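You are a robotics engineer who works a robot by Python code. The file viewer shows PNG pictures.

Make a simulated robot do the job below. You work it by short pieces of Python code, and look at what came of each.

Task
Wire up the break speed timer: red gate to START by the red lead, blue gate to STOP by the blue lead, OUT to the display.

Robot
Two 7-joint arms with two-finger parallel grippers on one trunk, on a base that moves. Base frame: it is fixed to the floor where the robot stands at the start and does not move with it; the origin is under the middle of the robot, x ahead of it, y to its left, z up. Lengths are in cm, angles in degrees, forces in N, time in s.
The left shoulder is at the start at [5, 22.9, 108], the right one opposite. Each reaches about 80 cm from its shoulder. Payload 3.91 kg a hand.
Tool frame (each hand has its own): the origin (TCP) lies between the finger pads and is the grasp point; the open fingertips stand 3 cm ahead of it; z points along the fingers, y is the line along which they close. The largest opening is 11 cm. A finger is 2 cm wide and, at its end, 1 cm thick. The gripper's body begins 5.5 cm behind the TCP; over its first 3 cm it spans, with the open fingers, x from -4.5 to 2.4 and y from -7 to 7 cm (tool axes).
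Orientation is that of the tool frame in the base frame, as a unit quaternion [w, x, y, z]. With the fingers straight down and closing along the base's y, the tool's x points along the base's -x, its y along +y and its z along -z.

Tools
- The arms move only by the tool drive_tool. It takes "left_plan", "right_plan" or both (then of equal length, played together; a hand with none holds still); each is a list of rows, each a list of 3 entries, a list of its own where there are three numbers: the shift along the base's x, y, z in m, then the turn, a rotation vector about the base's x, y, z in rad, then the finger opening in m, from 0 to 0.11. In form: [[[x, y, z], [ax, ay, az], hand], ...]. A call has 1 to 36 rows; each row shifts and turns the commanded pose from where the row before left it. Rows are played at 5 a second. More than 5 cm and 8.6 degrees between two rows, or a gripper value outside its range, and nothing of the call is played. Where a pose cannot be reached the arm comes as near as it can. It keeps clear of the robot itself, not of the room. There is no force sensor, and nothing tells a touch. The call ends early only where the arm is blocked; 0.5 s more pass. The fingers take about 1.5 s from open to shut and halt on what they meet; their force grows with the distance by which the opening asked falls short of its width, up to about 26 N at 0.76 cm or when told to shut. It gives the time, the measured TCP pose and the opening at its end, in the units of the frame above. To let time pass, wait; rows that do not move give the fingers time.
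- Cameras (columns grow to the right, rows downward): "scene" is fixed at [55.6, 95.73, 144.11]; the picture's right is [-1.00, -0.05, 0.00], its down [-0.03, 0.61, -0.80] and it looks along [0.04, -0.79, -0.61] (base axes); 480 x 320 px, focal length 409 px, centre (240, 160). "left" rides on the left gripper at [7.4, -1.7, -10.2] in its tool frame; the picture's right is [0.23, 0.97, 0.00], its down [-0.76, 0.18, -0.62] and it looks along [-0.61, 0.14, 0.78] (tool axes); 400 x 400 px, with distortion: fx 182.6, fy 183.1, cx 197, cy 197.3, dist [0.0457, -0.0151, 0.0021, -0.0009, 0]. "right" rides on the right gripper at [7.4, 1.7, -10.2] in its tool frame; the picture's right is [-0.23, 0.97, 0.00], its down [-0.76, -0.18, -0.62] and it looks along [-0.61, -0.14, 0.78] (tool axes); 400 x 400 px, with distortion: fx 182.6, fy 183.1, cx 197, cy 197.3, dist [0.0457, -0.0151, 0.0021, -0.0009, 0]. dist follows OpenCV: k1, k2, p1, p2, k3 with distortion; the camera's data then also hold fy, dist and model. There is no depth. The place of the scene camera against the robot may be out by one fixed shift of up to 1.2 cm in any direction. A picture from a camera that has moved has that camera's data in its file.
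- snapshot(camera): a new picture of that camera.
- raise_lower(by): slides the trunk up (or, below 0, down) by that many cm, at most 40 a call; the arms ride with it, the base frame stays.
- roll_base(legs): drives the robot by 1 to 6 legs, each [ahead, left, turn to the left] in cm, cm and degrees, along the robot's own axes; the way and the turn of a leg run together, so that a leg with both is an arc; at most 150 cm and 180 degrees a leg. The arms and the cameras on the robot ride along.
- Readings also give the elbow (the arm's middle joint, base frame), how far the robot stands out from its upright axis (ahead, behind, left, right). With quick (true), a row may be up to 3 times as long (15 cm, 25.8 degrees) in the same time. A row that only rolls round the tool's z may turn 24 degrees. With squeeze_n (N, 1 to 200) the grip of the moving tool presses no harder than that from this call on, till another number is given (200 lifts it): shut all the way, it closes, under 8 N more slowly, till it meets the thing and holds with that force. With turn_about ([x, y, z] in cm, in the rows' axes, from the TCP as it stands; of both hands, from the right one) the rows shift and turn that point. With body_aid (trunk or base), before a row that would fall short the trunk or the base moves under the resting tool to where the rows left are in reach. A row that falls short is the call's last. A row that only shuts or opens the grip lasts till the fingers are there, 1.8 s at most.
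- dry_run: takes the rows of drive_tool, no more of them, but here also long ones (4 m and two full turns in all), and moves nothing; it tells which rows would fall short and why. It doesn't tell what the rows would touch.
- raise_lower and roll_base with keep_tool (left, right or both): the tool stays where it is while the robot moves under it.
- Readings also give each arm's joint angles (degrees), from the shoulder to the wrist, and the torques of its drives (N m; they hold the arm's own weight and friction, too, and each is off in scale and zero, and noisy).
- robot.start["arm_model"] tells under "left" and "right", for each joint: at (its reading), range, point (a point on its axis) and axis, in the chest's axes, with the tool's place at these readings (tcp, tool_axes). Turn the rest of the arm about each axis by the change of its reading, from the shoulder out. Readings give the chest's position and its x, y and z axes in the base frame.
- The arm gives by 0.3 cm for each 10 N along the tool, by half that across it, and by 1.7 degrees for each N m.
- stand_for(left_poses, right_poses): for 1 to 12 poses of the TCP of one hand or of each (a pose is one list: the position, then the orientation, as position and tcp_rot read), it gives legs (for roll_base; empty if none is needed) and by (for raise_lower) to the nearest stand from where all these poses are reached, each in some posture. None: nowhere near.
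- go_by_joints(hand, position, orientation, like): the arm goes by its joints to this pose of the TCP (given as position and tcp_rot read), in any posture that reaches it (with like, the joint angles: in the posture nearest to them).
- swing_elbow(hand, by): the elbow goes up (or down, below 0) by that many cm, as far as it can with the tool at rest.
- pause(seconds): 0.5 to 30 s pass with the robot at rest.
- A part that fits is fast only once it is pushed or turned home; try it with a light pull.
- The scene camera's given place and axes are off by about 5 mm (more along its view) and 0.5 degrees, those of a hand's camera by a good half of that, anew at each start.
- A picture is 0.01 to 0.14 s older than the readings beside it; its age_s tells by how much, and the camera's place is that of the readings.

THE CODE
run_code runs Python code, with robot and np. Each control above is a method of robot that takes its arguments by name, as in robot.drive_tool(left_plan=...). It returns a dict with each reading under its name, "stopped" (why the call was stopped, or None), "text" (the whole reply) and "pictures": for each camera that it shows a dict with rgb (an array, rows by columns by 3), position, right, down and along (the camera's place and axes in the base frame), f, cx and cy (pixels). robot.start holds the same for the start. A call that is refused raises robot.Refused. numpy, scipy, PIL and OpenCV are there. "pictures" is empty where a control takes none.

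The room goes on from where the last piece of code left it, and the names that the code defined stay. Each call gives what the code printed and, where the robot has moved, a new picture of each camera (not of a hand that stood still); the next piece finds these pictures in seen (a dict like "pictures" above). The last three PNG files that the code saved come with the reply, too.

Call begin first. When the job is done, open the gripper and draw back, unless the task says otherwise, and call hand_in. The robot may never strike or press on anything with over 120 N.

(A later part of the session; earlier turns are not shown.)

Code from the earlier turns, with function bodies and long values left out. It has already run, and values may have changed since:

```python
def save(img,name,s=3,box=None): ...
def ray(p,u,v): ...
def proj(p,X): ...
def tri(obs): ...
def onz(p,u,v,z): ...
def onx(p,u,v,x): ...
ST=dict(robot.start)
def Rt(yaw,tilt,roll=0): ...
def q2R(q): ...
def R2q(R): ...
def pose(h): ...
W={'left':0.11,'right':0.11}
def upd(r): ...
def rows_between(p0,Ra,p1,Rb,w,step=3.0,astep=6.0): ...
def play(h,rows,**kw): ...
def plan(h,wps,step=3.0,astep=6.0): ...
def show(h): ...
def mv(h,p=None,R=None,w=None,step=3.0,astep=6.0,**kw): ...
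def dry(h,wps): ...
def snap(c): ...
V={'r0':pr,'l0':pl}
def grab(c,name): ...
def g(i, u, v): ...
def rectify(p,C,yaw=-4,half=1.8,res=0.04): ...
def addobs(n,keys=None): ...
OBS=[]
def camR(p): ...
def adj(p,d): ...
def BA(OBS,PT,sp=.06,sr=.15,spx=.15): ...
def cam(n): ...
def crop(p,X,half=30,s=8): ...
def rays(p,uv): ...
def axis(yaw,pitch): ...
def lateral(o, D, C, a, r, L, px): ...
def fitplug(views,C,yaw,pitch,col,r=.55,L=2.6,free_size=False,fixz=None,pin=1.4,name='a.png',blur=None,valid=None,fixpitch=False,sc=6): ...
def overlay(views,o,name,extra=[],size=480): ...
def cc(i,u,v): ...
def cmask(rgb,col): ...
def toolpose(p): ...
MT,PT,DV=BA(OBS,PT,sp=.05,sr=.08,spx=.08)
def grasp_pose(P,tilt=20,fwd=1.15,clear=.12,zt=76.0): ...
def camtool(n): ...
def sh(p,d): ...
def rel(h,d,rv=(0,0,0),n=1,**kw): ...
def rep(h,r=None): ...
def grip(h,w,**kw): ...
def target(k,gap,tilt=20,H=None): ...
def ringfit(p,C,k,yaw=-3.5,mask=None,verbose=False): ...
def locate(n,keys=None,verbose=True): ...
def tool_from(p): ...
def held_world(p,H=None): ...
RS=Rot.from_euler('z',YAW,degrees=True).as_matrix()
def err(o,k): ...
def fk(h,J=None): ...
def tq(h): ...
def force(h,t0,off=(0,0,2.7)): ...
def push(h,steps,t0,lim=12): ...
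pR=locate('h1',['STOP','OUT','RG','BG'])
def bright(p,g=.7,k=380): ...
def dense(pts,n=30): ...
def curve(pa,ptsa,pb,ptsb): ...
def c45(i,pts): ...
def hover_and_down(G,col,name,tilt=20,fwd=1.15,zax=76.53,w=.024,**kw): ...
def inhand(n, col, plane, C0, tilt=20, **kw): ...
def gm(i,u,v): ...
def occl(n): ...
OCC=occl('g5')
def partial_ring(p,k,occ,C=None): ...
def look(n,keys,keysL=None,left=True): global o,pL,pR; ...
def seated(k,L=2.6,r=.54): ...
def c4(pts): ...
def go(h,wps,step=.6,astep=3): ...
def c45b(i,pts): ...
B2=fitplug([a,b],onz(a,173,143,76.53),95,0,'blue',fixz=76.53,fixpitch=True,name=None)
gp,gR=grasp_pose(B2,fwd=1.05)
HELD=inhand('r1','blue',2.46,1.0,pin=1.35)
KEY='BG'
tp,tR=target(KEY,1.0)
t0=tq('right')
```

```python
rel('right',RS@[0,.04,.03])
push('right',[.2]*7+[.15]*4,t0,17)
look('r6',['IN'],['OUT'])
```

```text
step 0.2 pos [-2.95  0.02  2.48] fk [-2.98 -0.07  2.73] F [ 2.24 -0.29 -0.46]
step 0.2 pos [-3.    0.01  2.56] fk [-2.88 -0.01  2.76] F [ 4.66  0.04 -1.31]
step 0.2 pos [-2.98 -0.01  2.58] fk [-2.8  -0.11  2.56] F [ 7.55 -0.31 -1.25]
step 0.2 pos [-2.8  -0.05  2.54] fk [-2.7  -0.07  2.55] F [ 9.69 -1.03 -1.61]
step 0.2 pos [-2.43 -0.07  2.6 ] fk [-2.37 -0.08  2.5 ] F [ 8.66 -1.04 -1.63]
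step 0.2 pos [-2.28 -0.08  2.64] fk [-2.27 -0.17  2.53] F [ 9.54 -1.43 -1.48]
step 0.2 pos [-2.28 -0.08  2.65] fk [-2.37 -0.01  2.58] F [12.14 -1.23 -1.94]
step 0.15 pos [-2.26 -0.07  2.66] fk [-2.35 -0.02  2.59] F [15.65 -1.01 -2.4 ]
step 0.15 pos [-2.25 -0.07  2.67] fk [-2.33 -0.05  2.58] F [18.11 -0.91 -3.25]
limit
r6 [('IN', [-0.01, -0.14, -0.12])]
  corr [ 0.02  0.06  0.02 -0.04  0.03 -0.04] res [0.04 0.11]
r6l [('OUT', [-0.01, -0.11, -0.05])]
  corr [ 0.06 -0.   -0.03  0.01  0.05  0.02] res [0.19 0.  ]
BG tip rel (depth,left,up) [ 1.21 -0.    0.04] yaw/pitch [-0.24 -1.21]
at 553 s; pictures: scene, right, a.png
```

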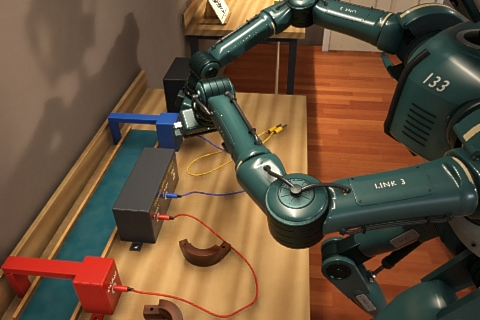

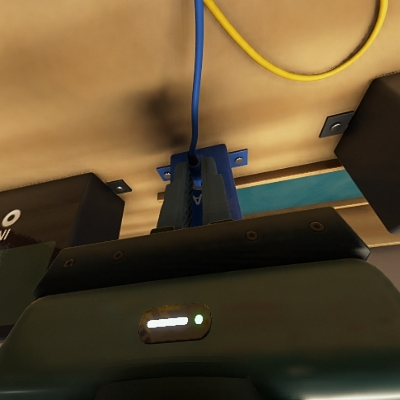

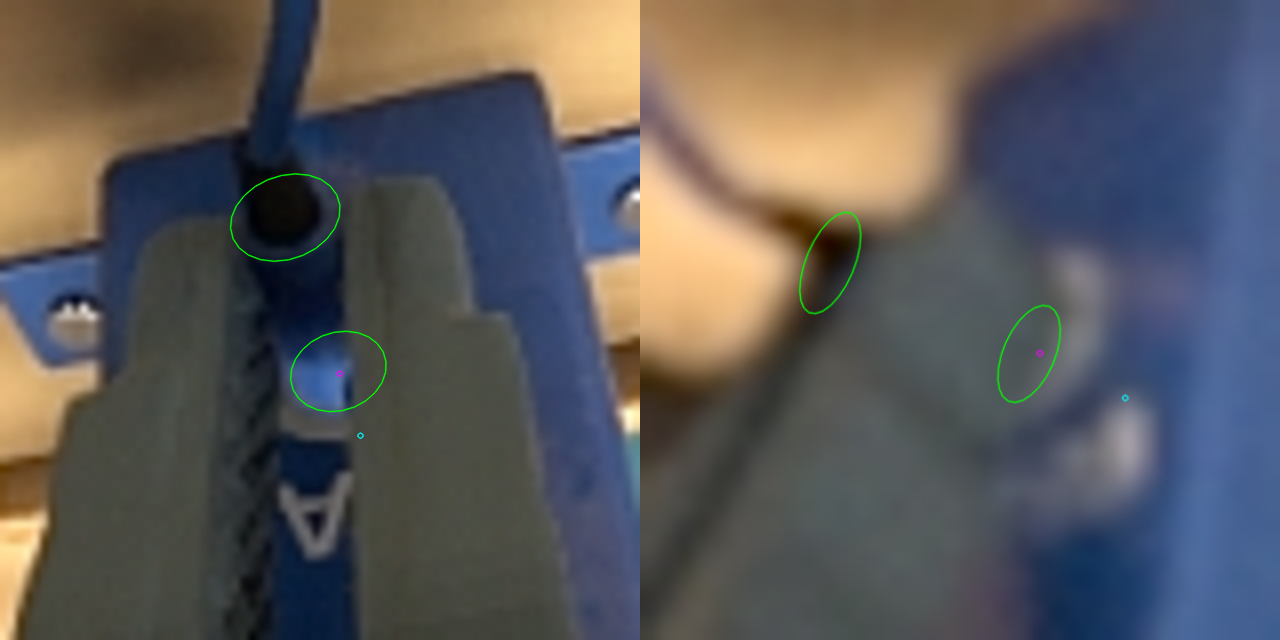

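```python
push('right',[-.4,-.3,-.15,-.12,.3,.3,-.45],t0,30)
grip('right',.03)
grab('right','r7')
rel('right',[-1,0,3],n=2);grab('right','r8');grab('left','r8l')
rel('right',[-2,0,6],n=3);show('right')
overlay([bright(cam(n),.8,300) for n in('r7','r8','r8l')],seated('BG'),'a.png')
go('left',[([64,40,100],Rt(-70,38)),([56,64,102],Rt(-70,38))],2,5)
go('right',[([62,-5,96],Rt(-20,5)),([57,-5,93],Rt(-80,0))],2,5);grab('right','t0')
grab('scene','s31');save(V['s31']['rgb'][80:250,140:320],'c.png',5);save(V['t0']['rgb'],'b.png',4,(50,0,350,240))
```

```text
step -0.4 pos [-2.27 -0.07  2.65] fk [-2.35 -0.02  2.56] F [13.13 -0.8  -2.45]
step -0.3 pos [-2.29 -0.06  2.62] fk [-2.36  0.06  2.57] F [ 7.16 -0.01 -2.68]
step -0.15 pos [-2.3  -0.07  2.61] fk [-2.47  0.09  2.62] F [ 2.28  0.12 -0.42]
step -0.12 pos [-2.31 -0.07  2.6 ] fk [-2.44  0.07  2.7 ] F [0.15 0.06 0.06]
step 0.3 pos [-2.29 -0.07  2.62] fk [-2.29  0.05  2.7 ] F [ 5.39 -0.28 -0.77]
step 0.3 pos [-2.27 -0.07  2.64] fk [-2.21 -0.11  2.58] F [12.32 -1.59 -1.56]
step -0.45 pos [-2.29 -0.07  2.62] fk [-2.33 -0.12  2.7 ] F [ 4.91  0.12 -1.01]
[77.24  2.07 83.15]  [12.74 -0.77  5.73 -0.65 -0.28  0.4  -0.07] 2.97
right [74.27  2.03 92.02] z [ 0.34 -0.02 -0.94] y [0.06 1.   0.  ] w 2.97 J [110.5, 42.1, -117.6, 87.2, 90.8, -63.6, 48.4] elb [43.7, -14.76, 115.72] t 565.1
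every row is in reach
left [ 56.03  63.94 101.98] z [ 0.21 -0.57 -0.79] y [0.94 0.35 0.  ] w 11.01 J [70.6, 88.5, -54.5, 105.1, 123.2, -81.7, -50.6] elb [23.59, 81.51, 109.01] t 571.5
every row is in reach
right [57.08 -4.94 93.01] z [ 0.  0. -1.] y [0.98 0.17 0.  ] w 2.97 J [121.7, 66.8, -120.9, 111.8, 100.6, -84.1, 121.1] elb [33.31, -23.16, 114.77] t 576.8
at 578 s; pictures: scene, right, left, a.png, c.png, b.png
```

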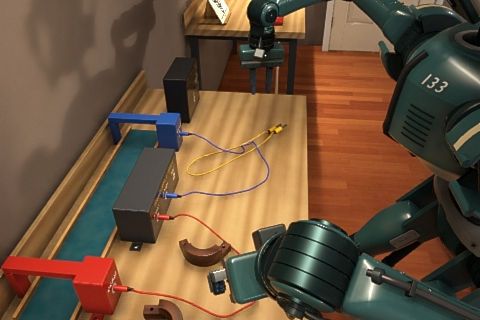

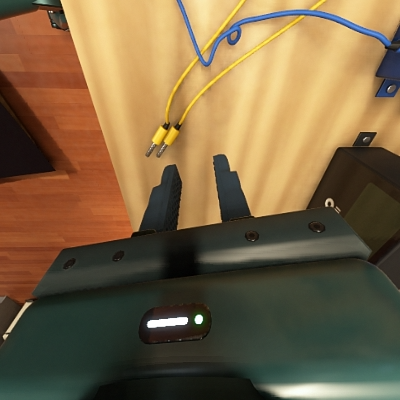

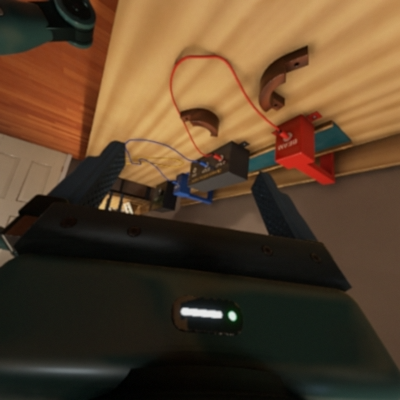

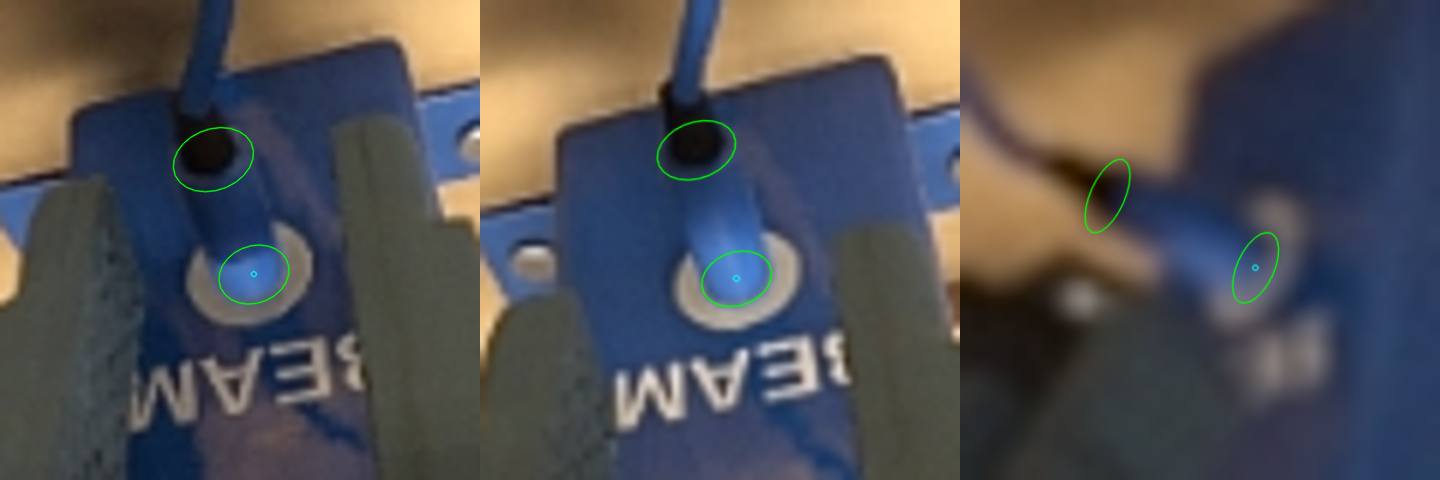

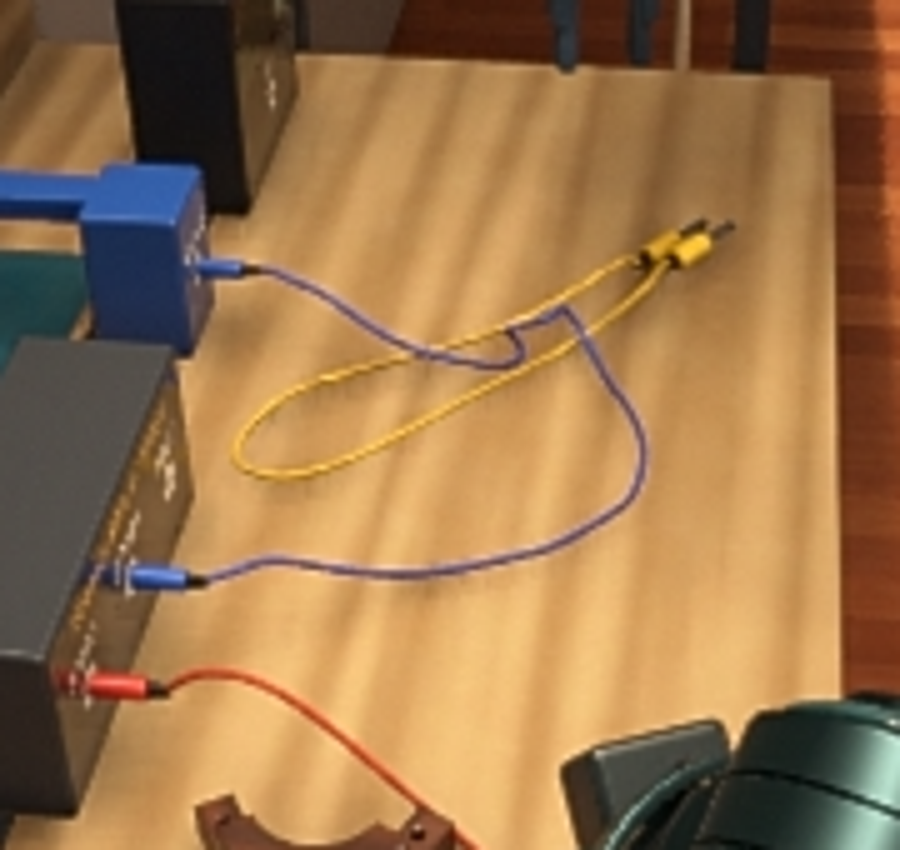

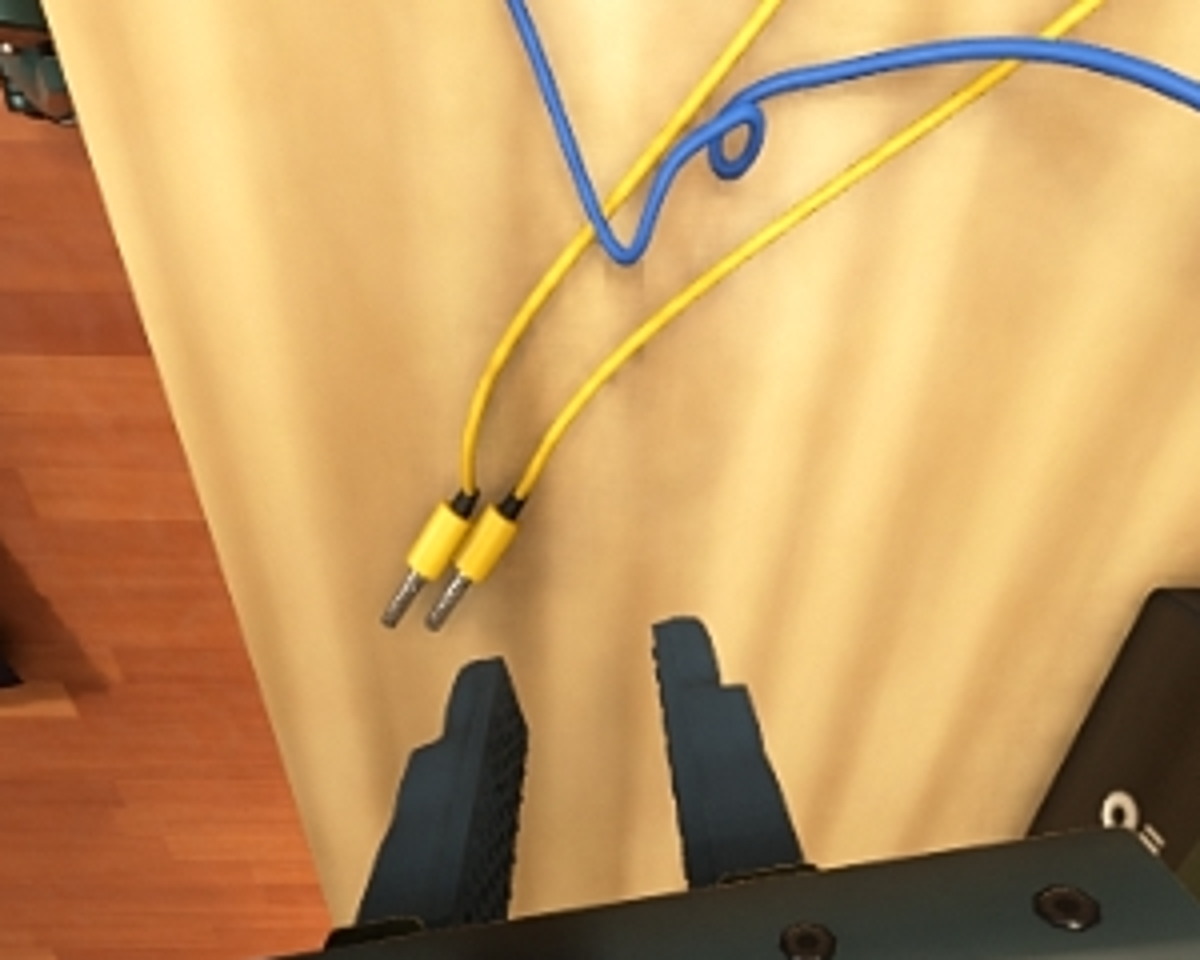

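```python
go('right',[([54,-8,88],Rt(-30,10))],2,5);grab('right','t1')
go('right',[([53,-7,87],Rt(50,0))],2,5);grab('right','t2')
a=cam('t0')
c1=onz(a,487/4+49.5,543/4-.5,76.7);c2=onz(a,438/4+49.5,542/4-.5,76.7);print(c1,c2,onz(a,432/4+49.5,628/4-.5,76.7))
save(np.hstack([crop(cam(n),(c1+c2)/2,50,5)[0] for n in('t0','t1','t2')]),'a.png',1)
for n in('t0','t1','t2'):
    u,v=proj(cam(n),c1).round().astype(int);print(V[n]['rgb'][v,u-8:u+14].tolist())
dry('right',[([56,-6,88],Rt(-60,10)),([54,-7,85],Rt(-125,20)),([54,-7,79.2],Rt(-125,20))])
```

```text
every row is in reach
right [53.9  -8.08 88.16] z [ 0.15 -0.09 -0.98] y [ 0.5   0.87 -0.  ] w 2.97 J [117.0, 79.0, -122.4, 124.2, 80.8, -79.8, 75.1] elb [28.04, -25.39, 110.71] t 581.6
every row is in reach
right [53.14 -7.03 86.86] z [-0.01 -0.   -1.  ] y [-0.77  0.64  0.  ] w 2.97 J [112.3, 76.2, -120.2, 118.9, 90.7, -80.5, -9.1] elb [29.66, -24.98, 111.07] t 585.6
[53.28 -6.59 76.7 ] [51.49 -6.46 76.7 ] [50.61 -9.84 76.7 ]
[[230, 177, 30], [196, 142, 13], [163, 109, 0], [184, 132, 20], [209, 159, 38], [249, 201, 67], [255, 214, 68], [253, 209, 55], [255, 214, 58], [255, 210, 56], [245, 193, 42], [230, 175, 28], [219, 162, 26], [200, 146, 29], [163, 114, 24], [142, 98, 32], [146, 104, 52], [146, 105, 59], [147, 106, 60], [155, 113, 65], [161, 118, 70], [164, 120, 71]]
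[[210, 169, 40], [211, 170, 40], [212, 172, 41], [213, 174, 44], [213, 175, 45], [215, 178, 49], [215, 178, 50], [217, 180, 54], [217, 181, 55], [217, 182, 57], [219, 185, 60], [219, 187, 62], [222, 189, 65], [221, 189, 66], [224, 192, 70], [224, 194, 73], [224, 194, 75], [225, 196, 77], [226, 198, 78], [229, 201, 84], [229, 201, 99], [118, 93, 26]]
[[151, 113, 70], [147, 110, 66], [146, 107, 53], [141, 97, 19], [181, 131, 25], [200, 147, 22], [210, 157, 24], [221, 172, 38], [236, 193, 59], [239, 200, 62], [235, 195, 51], [233, 190, 44], [228, 183, 44], [212, 165, 39], [187, 139, 27], [144, 96, 0], [151, 101, 0], [194, 141, 17], [216, 163, 25], [224, 175, 31], [234, 190, 48], [242, 204, 63]]
every row is in reach
at 587 s; pictures: scene, right, a.png
```

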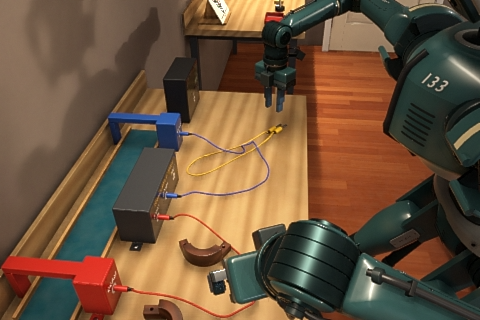

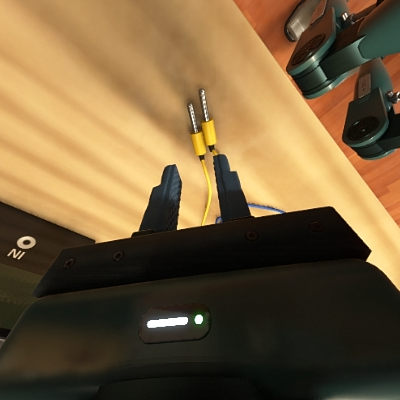

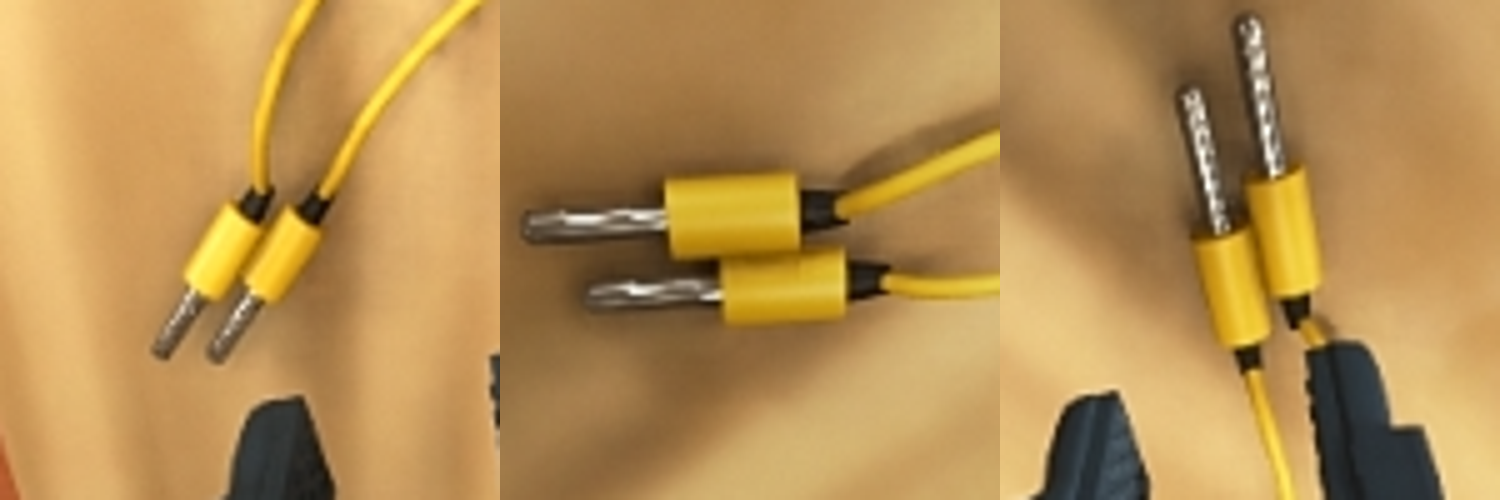

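```python
a=cam('t0')
print('Y1',np.array([onz(a,u/4+49.5,v/4-.5,76.8) for u,v in[(520,497),(550,440),(600,378),(660,320),(740,258)]])[:,:2].round(1).tolist())
print('Y2',np.array([onz(a,u/4+49.5,v/4-.5,76.8) for u,v in[(468,492),(475,410),(510,335),(560,265),(610,205)]])[:,:2].round(1).tolist())
print('blue tip',[onz(a,625/4+49.5,260/4-.5,z) for z in(76.5,79)])
b=cam('t2');print('Y1',np.array([onz(b,u,v,76.8) for u,v in[(202,160),(207,175),(210,192),(208,206),(203,222)]])[:,:2].round(1).tolist())
W['right']=.016
go('right',[([57,-2,84],Rt(45,0))],2,5);grab('right','t3');save(V['t3']['rgb'],'a.png',5,(100,40,300,240))
```

```text
Y1 [[54.7, -5.0], [55.9, -3.2], [57.7, -1.5], [59.6, -0.1], [62.0, 1.3]]
Y2 [[52.9, -4.7], [53.5, -2.2], [55.0, -0.2], [56.7, 1.4], [58.2, 2.7]]
blue tip [array([58.59,  1.44, 76.5 ]), array([58.48,  1.57, 79.  ])]
Y1 [[54.7, -4.8], [56.0, -2.9], [58.0, -0.8], [60.2, 0.6], [63.3, 2.1]]
every row is in reach
right [57.01 -1.86 83.97] z [ 0. -0. -1.] y [-0.71  0.71 -0.01] w 1.55 J [107.6, 62.0, -121.7, 113.0, 91.1, -72.1, 3.5] elb [36.52, -21.78, 112.06] t 587.8
at 589 s; pictures: scene, right, a.png
```

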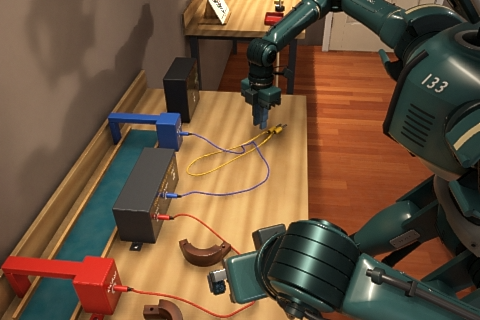

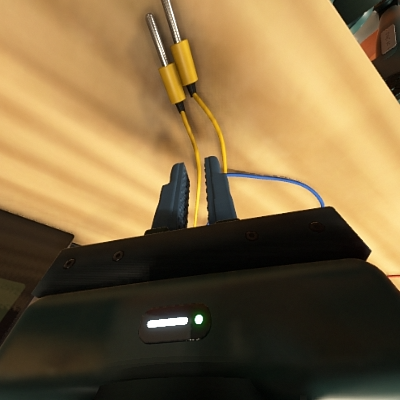

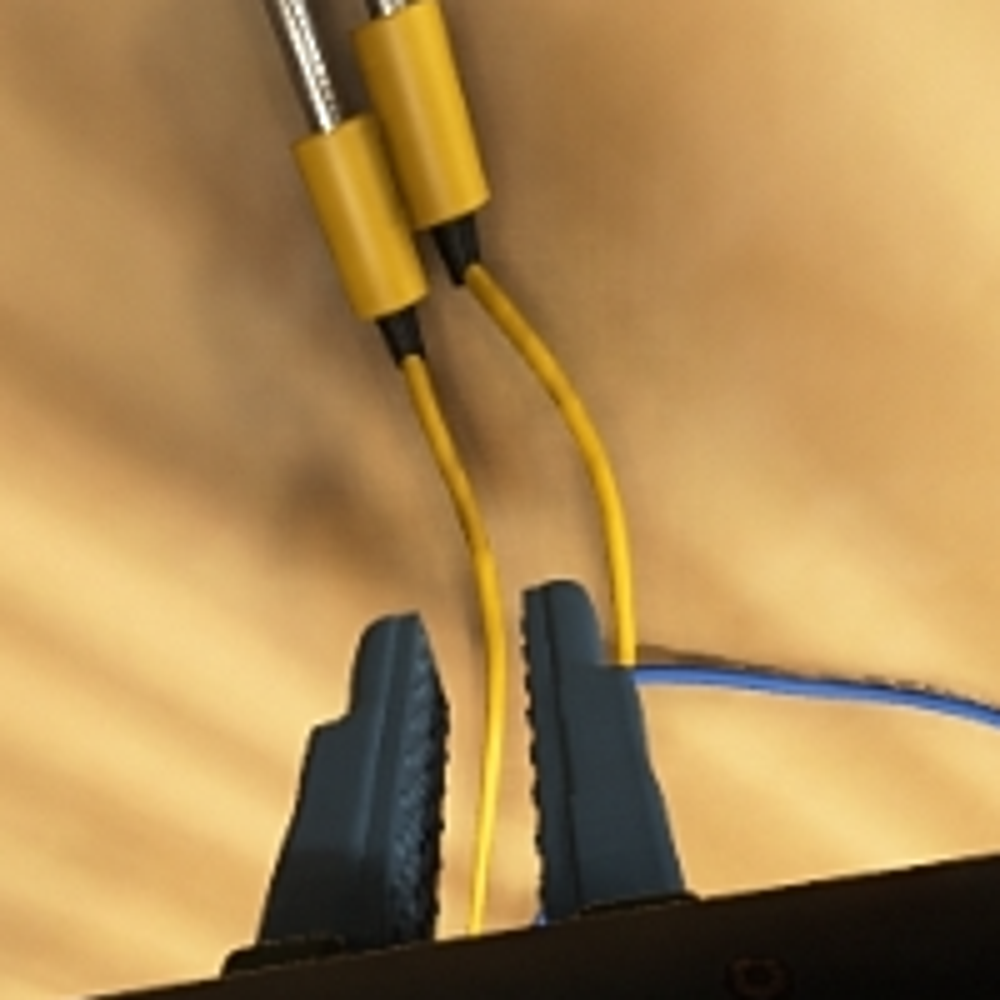

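```python
t,R=toolpose(V['t3']);a=cam('t3')
for u,v in[(465,500),(492,600),(495,720),(615,540),(625,640)]:
    X=onz(a,u/5+99.5,v/5+39.5,76.8);print(X,R.T@(X-t))
t0=tq('right')
go('right',[([56.95,-1.9,79.6],Rt(47,0))],1,4);print(force('right',t0))
rel('right',[0,0,79.17-ST['right_position'][2]]);print(force('right',t0))
grip('right',0.0,squeeze_n=6)
if .2<ST['right_width']<.55:
    go('right',[([58,-3,79.7],Rt(47,0)),([63,-9,79.7],Rt(55,0)),([65,-14,79.5],Rt(62,0))],.4,3)
    upd(robot.pause(seconds=1))
grab('right','t4');grab('scene','s32');save(V['s32']['rgb'][80:250,140:320],'c.png',5)
```

```text
[56.37 -2.67 76.8 ] [ 1.08 -0.06  7.1 ]
[57.93 -1.05 76.8 ] [-1.16 -0.03  7.11]
[60.52  0.66 76.8 ] [-4.2  -0.65  7.11]
[55.46  0.37 76.8 ] [-0.42  2.73  7.09]
[57.19  1.95 76.8 ] [-2.77  2.62  7.1 ]
every row is in reach
right [56.82 -1.92 79.61] z [-0.  0. -1.] y [-0.73  0.68  0.  ] w 1.55 J [101.6, 60.7, -122.8, 110.8, 87.5, -66.8, 2.0] elb [37.29, -21.53, 110.69] t 591.8
[-0.13 -0.07 -0.72]
[-0.23 -0.12 -0.08]
[56.82 -1.97 79.2 ]  [ 8.6  -1.49  6.13  0.81 -0.08  0.19 -0.1 ] 0.36
every row is in reach
right [ 65.06 -14.08  79.43] z [-0.  0. -1.] y [-0.88  0.47  0.01] w 0.36 J [99.2, 59.3, -121.5, 81.0, 99.1, -67.8, -43.8] elb [38.13, -21.15, 109.59] t 604.6
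at 606 s; pictures: scene, right, c.png
```

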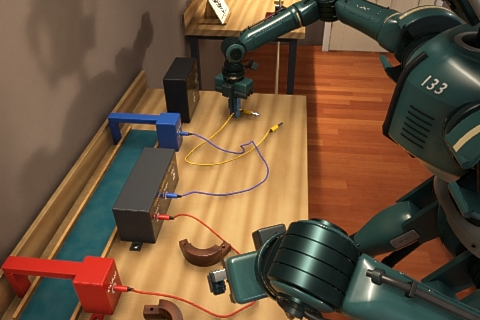

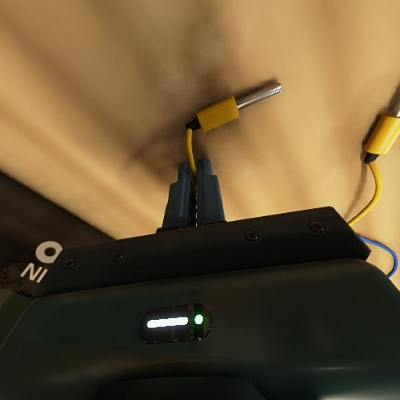

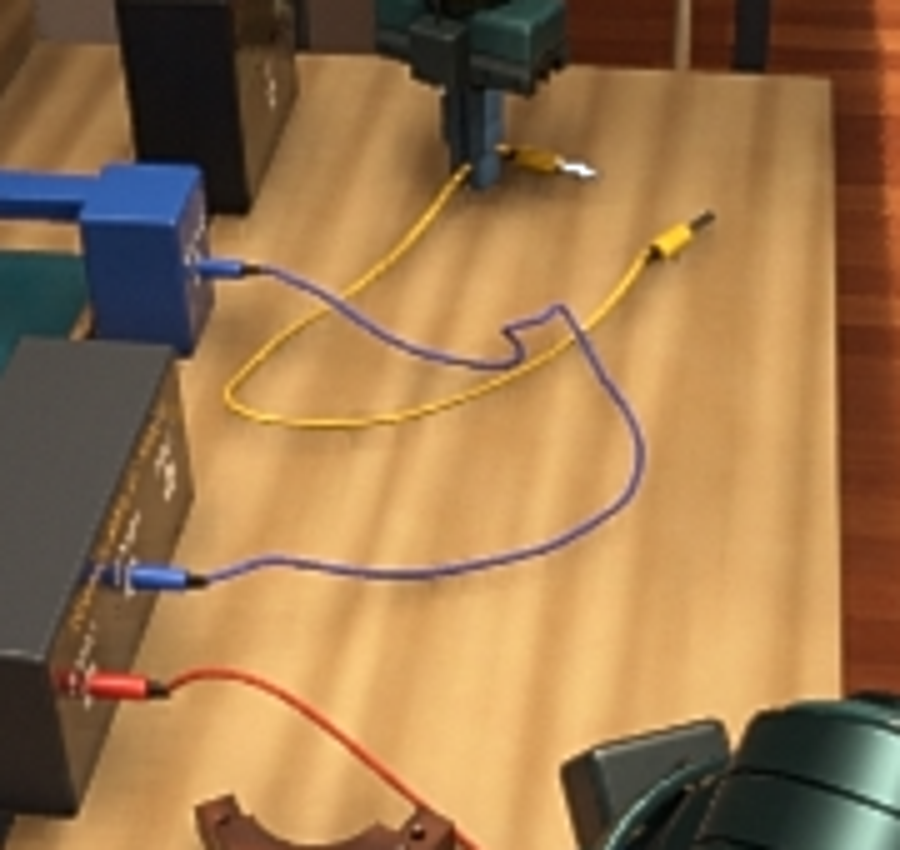

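```python
rel('right',[0,0,-.2]);grip('right',.012);grip('right',.03);upd(robot.pause(seconds=1))
go('right',[([65,-14,86],Rt(62,0)),([61,-17,87],Rt(70,5))],1.5,5);grab('right','t5')
go('right',[([61,-17,86],Rt(0,0))],1.5,5);grab('right','t6')
def cmask(rgb,col):
    I=rgb.astype(float);R_,G,B=I[...,0],I[...,1],I[...,2]
    if col=='red': return np.clip(((R_-G)/(R_+40)-.29)/.22,0,1)*np.clip((R_-70)/90,0,1)
    if col=='blue': return np.clip(((B-R_)/(B+R_+60)+.08)/.3,0,1)*np.clip((B-50)/60,0,1)
    if col=='yellow': return np.clip(((G-B)/(G+10)-.44)/.2,0,1)*np.clip((G-45)/40,0,1)
save(np.hstack([V[n]['rgb'][20:220,100:300] for n in('t5','t6')]),'b.png',4)
```

```text
[ 65.03 -14.06  79.42]  [ 9.78 -1.55  5.87 -0.53 -0.07  0.18 -0.08] 1.17
[ 65.02 -14.06  79.42]  [ 9.67 -1.71  5.93 -0.25 -0.09  0.17 -0.07] 2.94
every row is in reach
right [ 61.05 -16.95  87.07] z [ 0.04  0.07 -1.  ] y [-0.94  0.34 -0.01] w 2.94 J [108.4, 73.1, -117.2, 90.6, 98.9, -77.4, -55.1] elb [31.37, -24.45, 110.7] t 611.8
every row is in reach
right [ 61.01 -17.02  85.76] z [ 0.01  0.   -1.  ] y [-0.  1.  0.] w 2.94 J [111.2, 70.6, -123.0, 90.7, 97.0, -76.7, 17.3] elb [32.1, -23.95, 111.21] t 615.2
at 615 s; pictures: scene, right, b.png
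```

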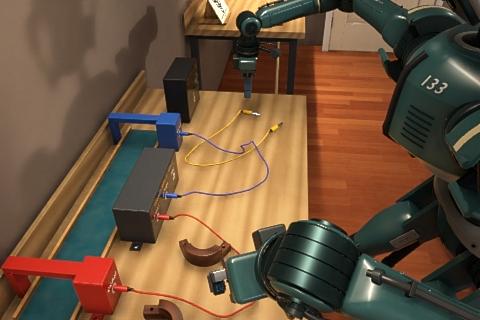

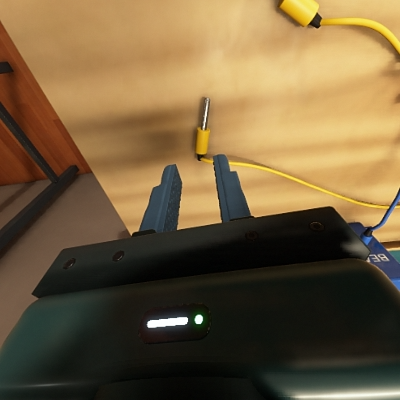

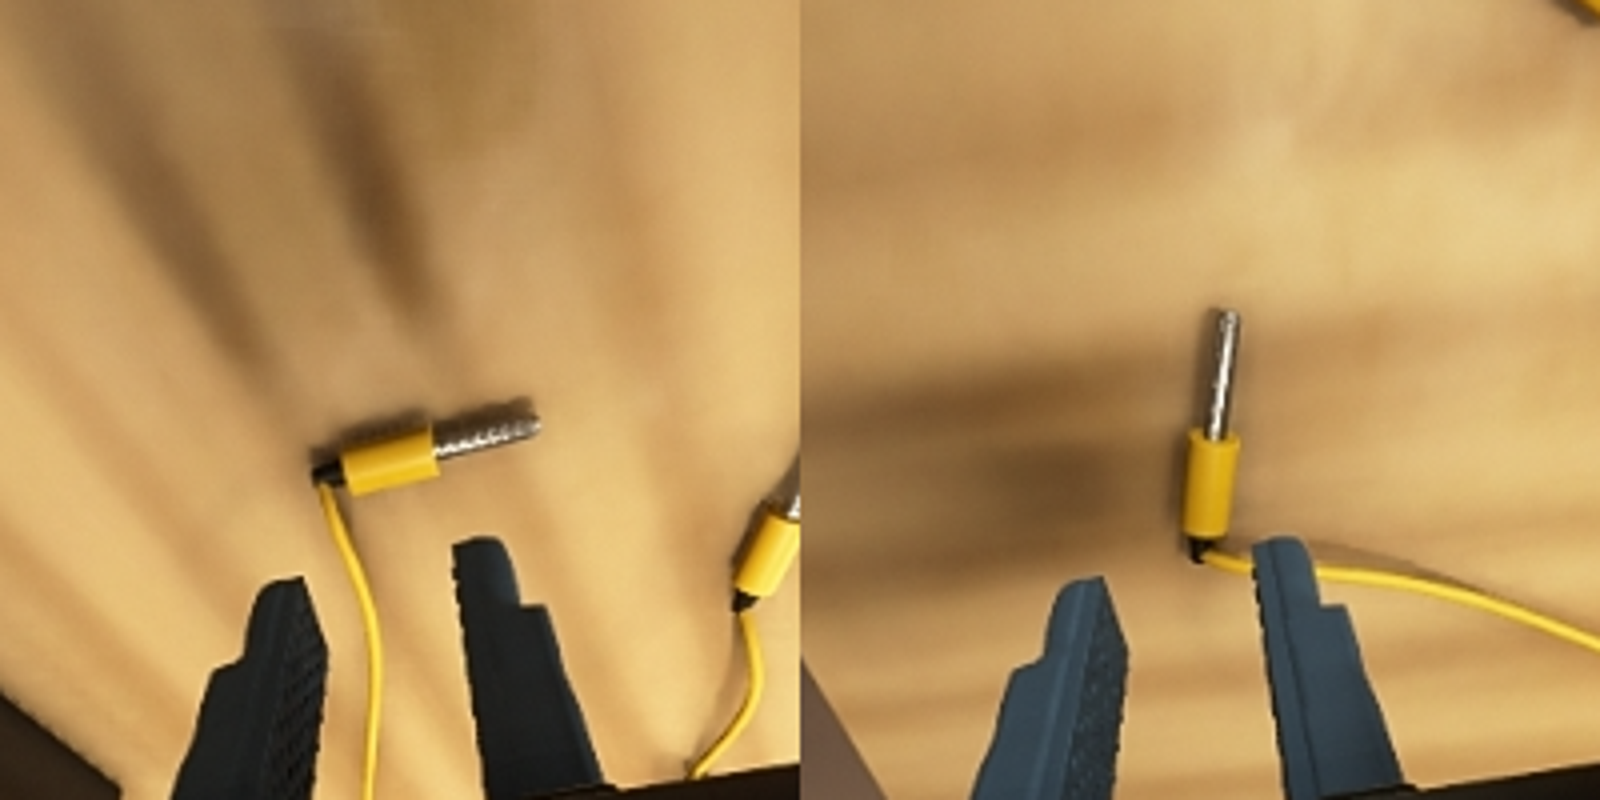

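```python
a,b=cam('t5'),cam('t6')
f4=lambda i,u,v:((u-800*i)/4+99.5,v/4+19.5)
C=tri([(a,*f4(0,390,461)),(b,*f4(1,1210,487))]);tip=tri([(a,*f4(0,539,424)),(b,*f4(1,1229,311))]);print(C,tip)
Y1=fitplug([a,b],C[0],165,0,'yellow',r=.72,L=2.6,free_size=True,pin=3.0)
print('pin',(tip[0]-Y1['C'])@Y1['a']-Y1['L']/2)
```

```text
(array([ 61.06, -16.44,  76.93]), [0.01, 0.01]) (array([ 57.02, -15.09,  76.99]), [0.02, 0.02])
{'C': [61.0, -16.4, 77.05], 'a': [-0.94, 0.33, -0.1], 'r': 0.67, 'L': 2.62, 'yaw': 160.51, 'pitch': -5.89, 'tip': [56.96, -14.97, 76.61], 'pin': 3.0}
pin 2.865884513381868
at 615 s; pictures: a.png
```

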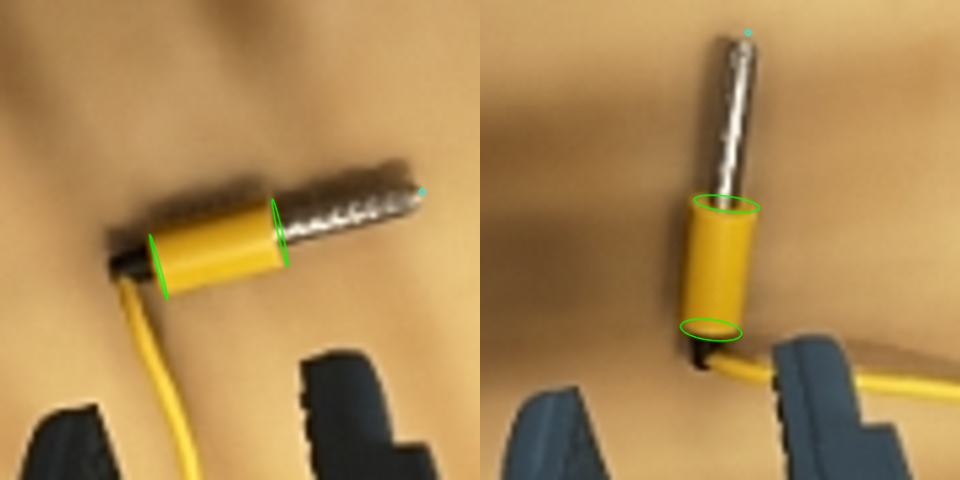

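```python
c=Y1['C'];Ry=Rt(Y1['yaw']-180,0);W['right']=.028
go('right',[([c[0]-.2,c[1]+.07,82],Ry)],1.5,5);t0=tq('right')
go('right',[([c[0]-.2,c[1]+.07,79.5],Ry)],.8,4);print(force('right',t0))
rel('right',[0,0,79.2-ST['right_position'][2]]);print(force('right',t0))
grip('right',0.0,squeeze_n=8)
if 1.1<ST['right_width']<1.6:
    go('right',[([c[0]-.2,c[1]+.07,80.2],Ry),([62,-17.5,80.2],Rt(40,0)),([63.5,-18,80.2],Rt(100,0))],.5,3)
    t0=tq('right');go('right',[([63.5,-18,79.3],Rt(100,0))],.3,3);print(force('right',t0))
    grip('right',.028);upd(robot.pause(seconds=1))
    go('right',[([63.5,-18,86],Rt(100,0))],1.5,5);grab('right','t7')
    go('right',[([63.5,-18,87],Rt(0,5)),([63.5,-18,86],Rt(-45,12))],1.5,6);grab('right','t8')
    save(np.hstack([V[n]['rgb'][20:220,100:300] for n in('t7','t8')]),'b.png',4)
```

```text
every row is in reach
right [ 60.85 -16.46  82.27] z [-0.  0. -1.] y [ 0.33  0.94 -0.  ] w 2.94 J [106.1, 69.2, -123.5, 90.6, 95.9, -71.7, 38.0] elb [33.31, -23.6, 110.32] t 616.8
every row is in reach
right [ 60.83 -16.26  79.45] z [-0.  0. -1.] y [ 0.33  0.94 -0.  ] w 3.26 J [102.1, 68.2, -123.8, 89.5, 95.1, -67.6, 38.2] elb [33.88, -23.36, 109.73] t 618.5
[ 0.47  0.05 -1.29]
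[ 0.3  -0.03 -0.45]
[ 60.72 -16.28  79.09]  [ 8.34 -2.15  5.95 -0.28 -0.05  0.17 -0.06] 1.31
every row is in reach
right [ 63.44 -17.81  80.21] z [-0.  0. -1.] y [-0.98 -0.17  0.  ] w 1.31 J [97.8, 64.8, -117.9, 80.3, 97.5, -70.4, -86.8] elb [35.48, -22.61, 109.28] t 631.3
every row is in reach
right [ 63.56 -18.08  79.36] z [ 0.  0. -1.] y [-0.99 -0.17 -0.  ] w 1.31 J [96.5, 64.7, -117.8, 79.7, 97.3, -68.7, -87.1] elb [35.76, -22.38, 108.81] t 632.5
[-0.01 -0.2  -0.35]
[ 63.56 -18.05  79.37]  [ 9.11 -1.43  6.08  0.02 -0.04  0.17 -0.09] 2.81
every row is in reach
right [ 63.5  -18.09  86.  ] z [-0.    0.01 -1.  ] y [-0.99 -0.17 -0.  ] w 2.81 J [106.9, 66.5, -119.3, 82.6, 98.9, -77.3, -86.7] elb [34.59, -23.02, 111.25] t 636.1
every row is in reach
right [ 63.61 -17.79  86.02] z [ 0.14 -0.15 -0.98] y [ 0.71  0.71 -0.  ] w 2.81 J [108.6, 70.0, -119.7, 93.4, 84.3, -73.0, 68.9] elb [32.75, -23.62, 110.98] t 641.5
at 641 s; pictures: scene, right, b.png
```

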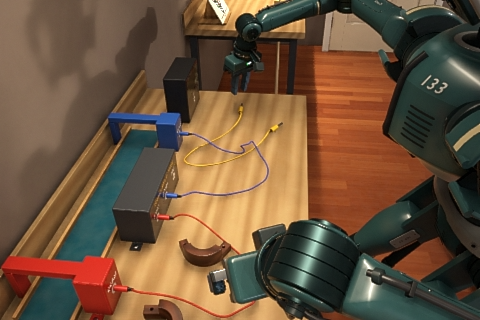

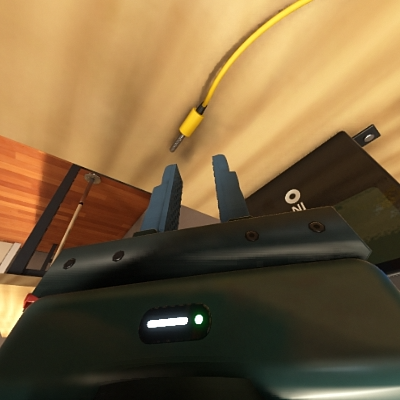

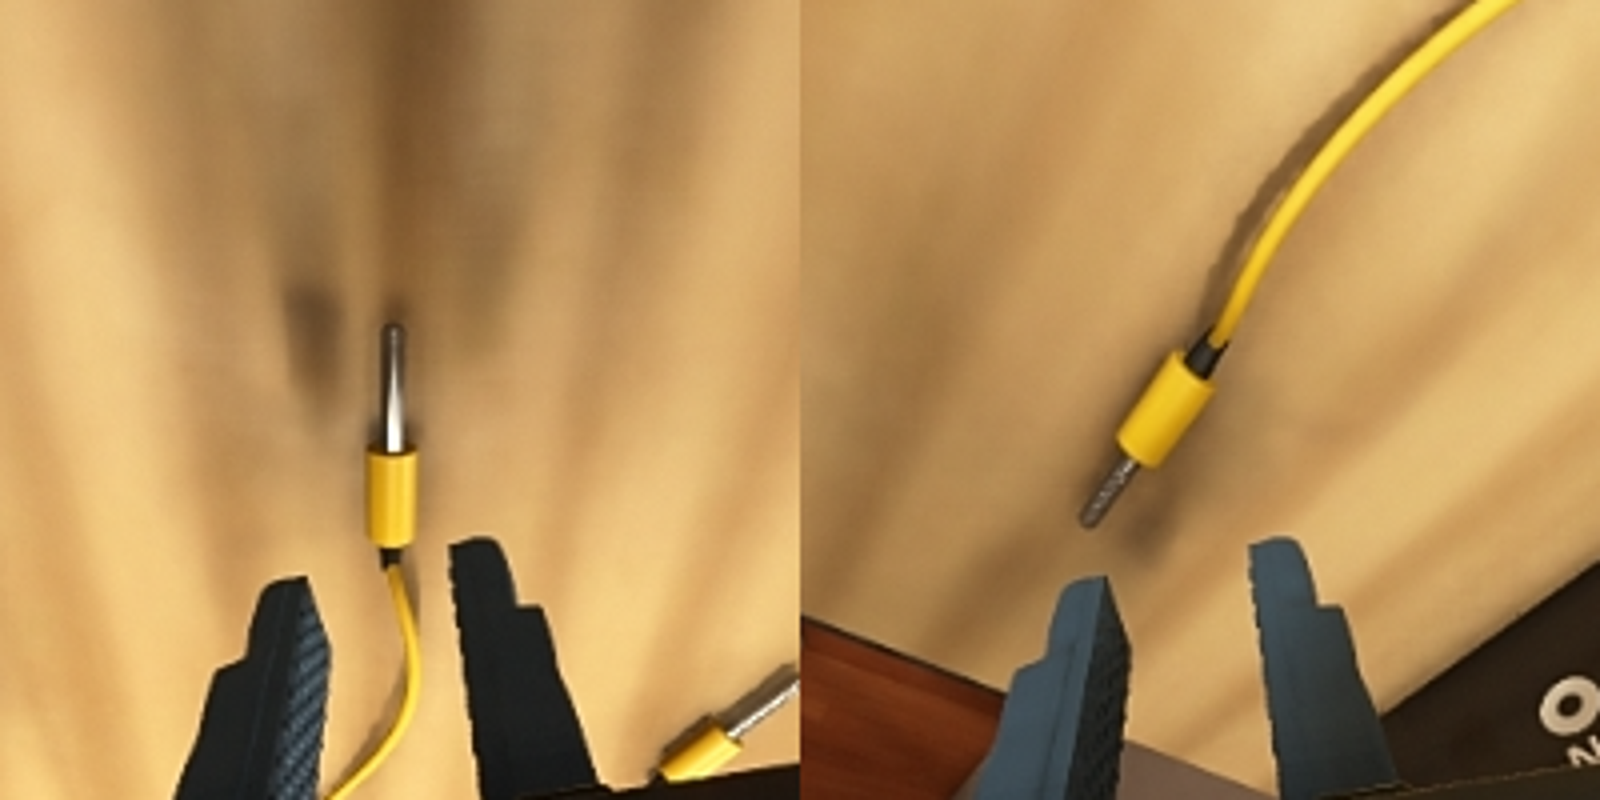

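```python
a,b=cam('t7'),cam('t8')
C=tri([(a,*f4(0,392,497)),(b,*f4(1,1165,408))]);tip=tri([(a,*f4(0,394,323)),(b,*f4(1,1087,524))]);print(C,tip)
Y1=fitplug([a,b],C[0],-85,0,'yellow',r=.68,L=2.6,free_size=True,pin=3.0)
for i,(p,R) in enumerate([([70,-16,88],Rt(0,25)),([70,-11,88],Rt(-35,25)),([69,-21,89],Rt(30,25)),([68,-8,90],Rt(5,35))]):
    go('right',[(p,R)],2,6);grab('right','u%d'%i)
n0=len(OBS)
for n in ['u0','u1','u2','u3','t2','t8','m1','m8','r4','r5']:
    for k in ('IN','OUT'):
        o=ringfit(cam(n),PT[k],k)
        if o: OBS.append((n,k,o[0]));print(n,k,o[3]-PT[k])
MT2,PT2,DV=BA(OBS,PT,sp=.06,sr=.08,spx=.08)
```

```text
(array([ 63.21, -17.73,  76.8 ]), [0.01, 0.01]) (array([ 63.  , -22.04,  76.7 ]), [0.07, 0.07])
{'C': [63.27, -17.82, 76.68], 'a': [-0.09, -0.99, 0.08], 'r': 0.76, 'L': 2.74, 'yaw': -94.91, 'pitch': 4.74, 'tip': [62.9, -22.15, 77.04], 'pin': 3.0}
every row is in reach
right [ 69.88 -16.19  87.96] z [ 0.43  0.   -0.9 ] y [-0.  1. -0.] w 2.81 J [107.1, 69.2, -117.2, 89.8, 86.6, -55.2, 22.2] elb [33.24, -23.45, 110.74] t 643.6
every row is in reach
right [ 70.08 -10.89  88.06] z [ 0.34 -0.24 -0.91] y [0.58 0.81 0.  ] w 2.81 J [108.2, 58.1, -119.4, 95.1, 73.5, -68.0, 76.8] elb [38.2, -20.77, 112.63] t 645.3
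every row is in reach
right [ 69.06 -21.02  88.96] z [ 0.37  0.22 -0.9 ] y [-0.51  0.86  0.  ] w 2.81 J [105.7, 71.5, -114.7, 75.1, 111.1, -60.2, -33.2] elb [32.11, -24.26, 110.2] t 647.9
every row is in reach
right [68.04 -7.87 90.14] z [ 0.57  0.05 -0.82] y [-0.08  1.   -0.  ] w 2.81 J [110.8, 71.7, -119.3, 108.7, 71.2, -50.2, 40.1] elb [31.98, -24.1, 111.5] t 649.6
u0 IN [ 0.    0.03 -0.03]
u1 IN [-0.   -0.08 -0.01]
u2 IN [ 0.01  0.16 -0.03]
u2 OUT [0.   0.06 0.05]
u3 IN [0.01 0.09 0.01]
t2 IN [0.   0.04 0.07]
t8 IN [-0.   -0.02 -0.07]
m1 IN [0.02 0.3  0.04]
m1 OUT [0.01 0.13 0.15]
m8 IN [ 0.01  0.14 -0.24]
r4 IN [-0.01 -0.1  -0.03]
r5 IN [-0.   -0.07 -0.07]
mount [[ 0.06 -0.07 -0.47 -0.09  0.06  0.02]
 [ 0.31  0.01 -0.37 -0.16 -0.06  0.21]] sd [0.05 0.06 0.04 0.06 0.05 0.04 0.11 0.12 0.12 0.2  0.17 0.12]
rms px/sig 0.2946868928482229 D rms [0.04 0.05 0.03 0.04 0.06 0.07]
BG [79.4   2.01 80.48] [0.04 0.04 0.07]
IN [ 78.09 -17.96  80.47] [0.05 0.05 0.07]
OUT [77.56 20.69 80.49] [0.04 0.04 0.07]
RG [82.54 52.92 80.53] [0.06 0.05 0.08]
START [78.44 34.66 80.49] [0.04 0.05 0.07]
STOP [77.99 27.67 80.49] [0.04 0.04 0.07]
at 650 s; pictures: scene, right, a.png
```

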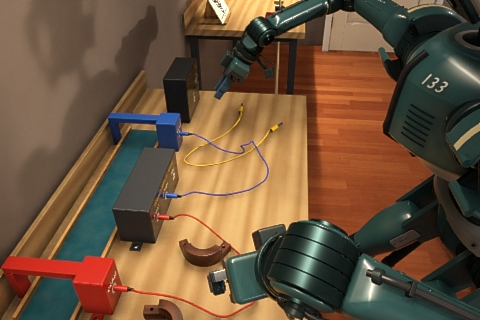

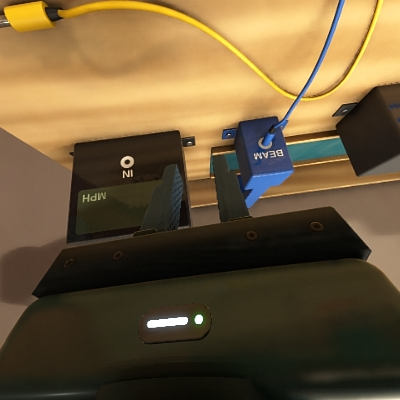

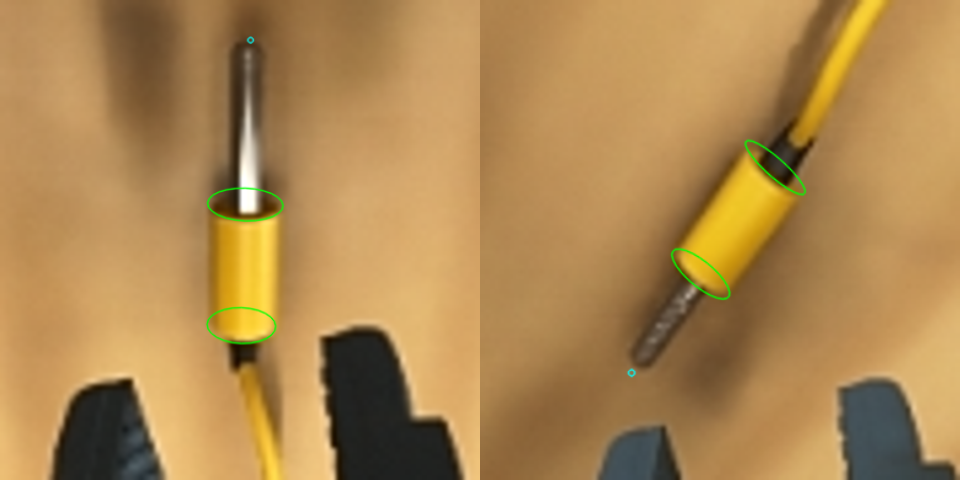

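```python
PT['IN']=np.array([78.12,-17.96,80.53])
YK=dict(r=.70,L=2.62,pin=3.0)
Y1['yaw']=-93.5
gp,gR=grasp_pose(Y1,28,1.5)
Ht=dict(C=Rt(0,28).T@np.array([1.5,0,-2.4]),a=Rt(0,28).T@np.array([1.,0,0]),**YK)
tp,tR=target('IN',1.0,28,Ht);print(gp,tp)
dry('right',[([64,-15,88],Rt(-40,20)),(gp+[0,0,5],gR),(gp,gR),(gp+[0,0,6],gR),(tp,tR),(tp+[5,0,0],tR)])
go('right',[([64,-15,88],Rt(-40,20)),(gp+[0,0,5],gR)],2,6)
G=hover_and_down(Y1,'yellow','v0',tilt=28,fwd=1.5,zax=76.69,w=.028,**YK)
```

```text
[ 63.36 -16.32  79.24] [ 71.32 -17.54  82.93]
every row is in reach
every row is in reach
right [ 63.21 -16.4   84.25] z [-0.03 -0.47 -0.88] y [ 1.   -0.06 -0.  ] w 2.81 J [102.2, 57.5, -120.5, 92.1, 73.4, -87.4, 129.8] elb [39.17, -20.65, 111.29] t 653.6
right [ 63.42 -16.36  81.18] z [-0.03 -0.47 -0.88] y [ 1.   -0.05 -0.  ] w 2.81 J [98.0, 56.4, -120.5, 90.2, 72.0, -83.6, 130.5] elb [39.18, -19.99, 109.68] t 654.5
{'C': [63.29, -17.67, 76.69], 'a': [-0.06, -1.0, 0.0], 'r': 0.7, 'L': 2.62, 'yaw': -93.46, 'pitch': 0, 'tip': [63.03, -21.97, 76.69], 'pin': 3.0}
[ 63.34 -16.34  81.17] [ 63.42 -16.36  81.18] [ 63.38 -16.17  79.18]
[ 0.12 -0.33 -0.47] [63.38, -16.15, 79.47]
[-0.15 -0.48 -0.52] [63.38, -16.09, 79.21]
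cam-tcp [ 63.23 -16.2   79.13]
{'C': [63.33, -17.75, 76.69], 'a': [-0.09, -1.0, 0.0], 'r': 0.7, 'L': 2.62, 'yaw': -95.23, 'pitch': 0, 'tip': [62.94, -22.04, 76.69], 'pin': 3.0}
in tool [-0.22  0.19  2.88] [-0.88 -0.03  0.47]
at 657 s; pictures: scene, right, a.png
```

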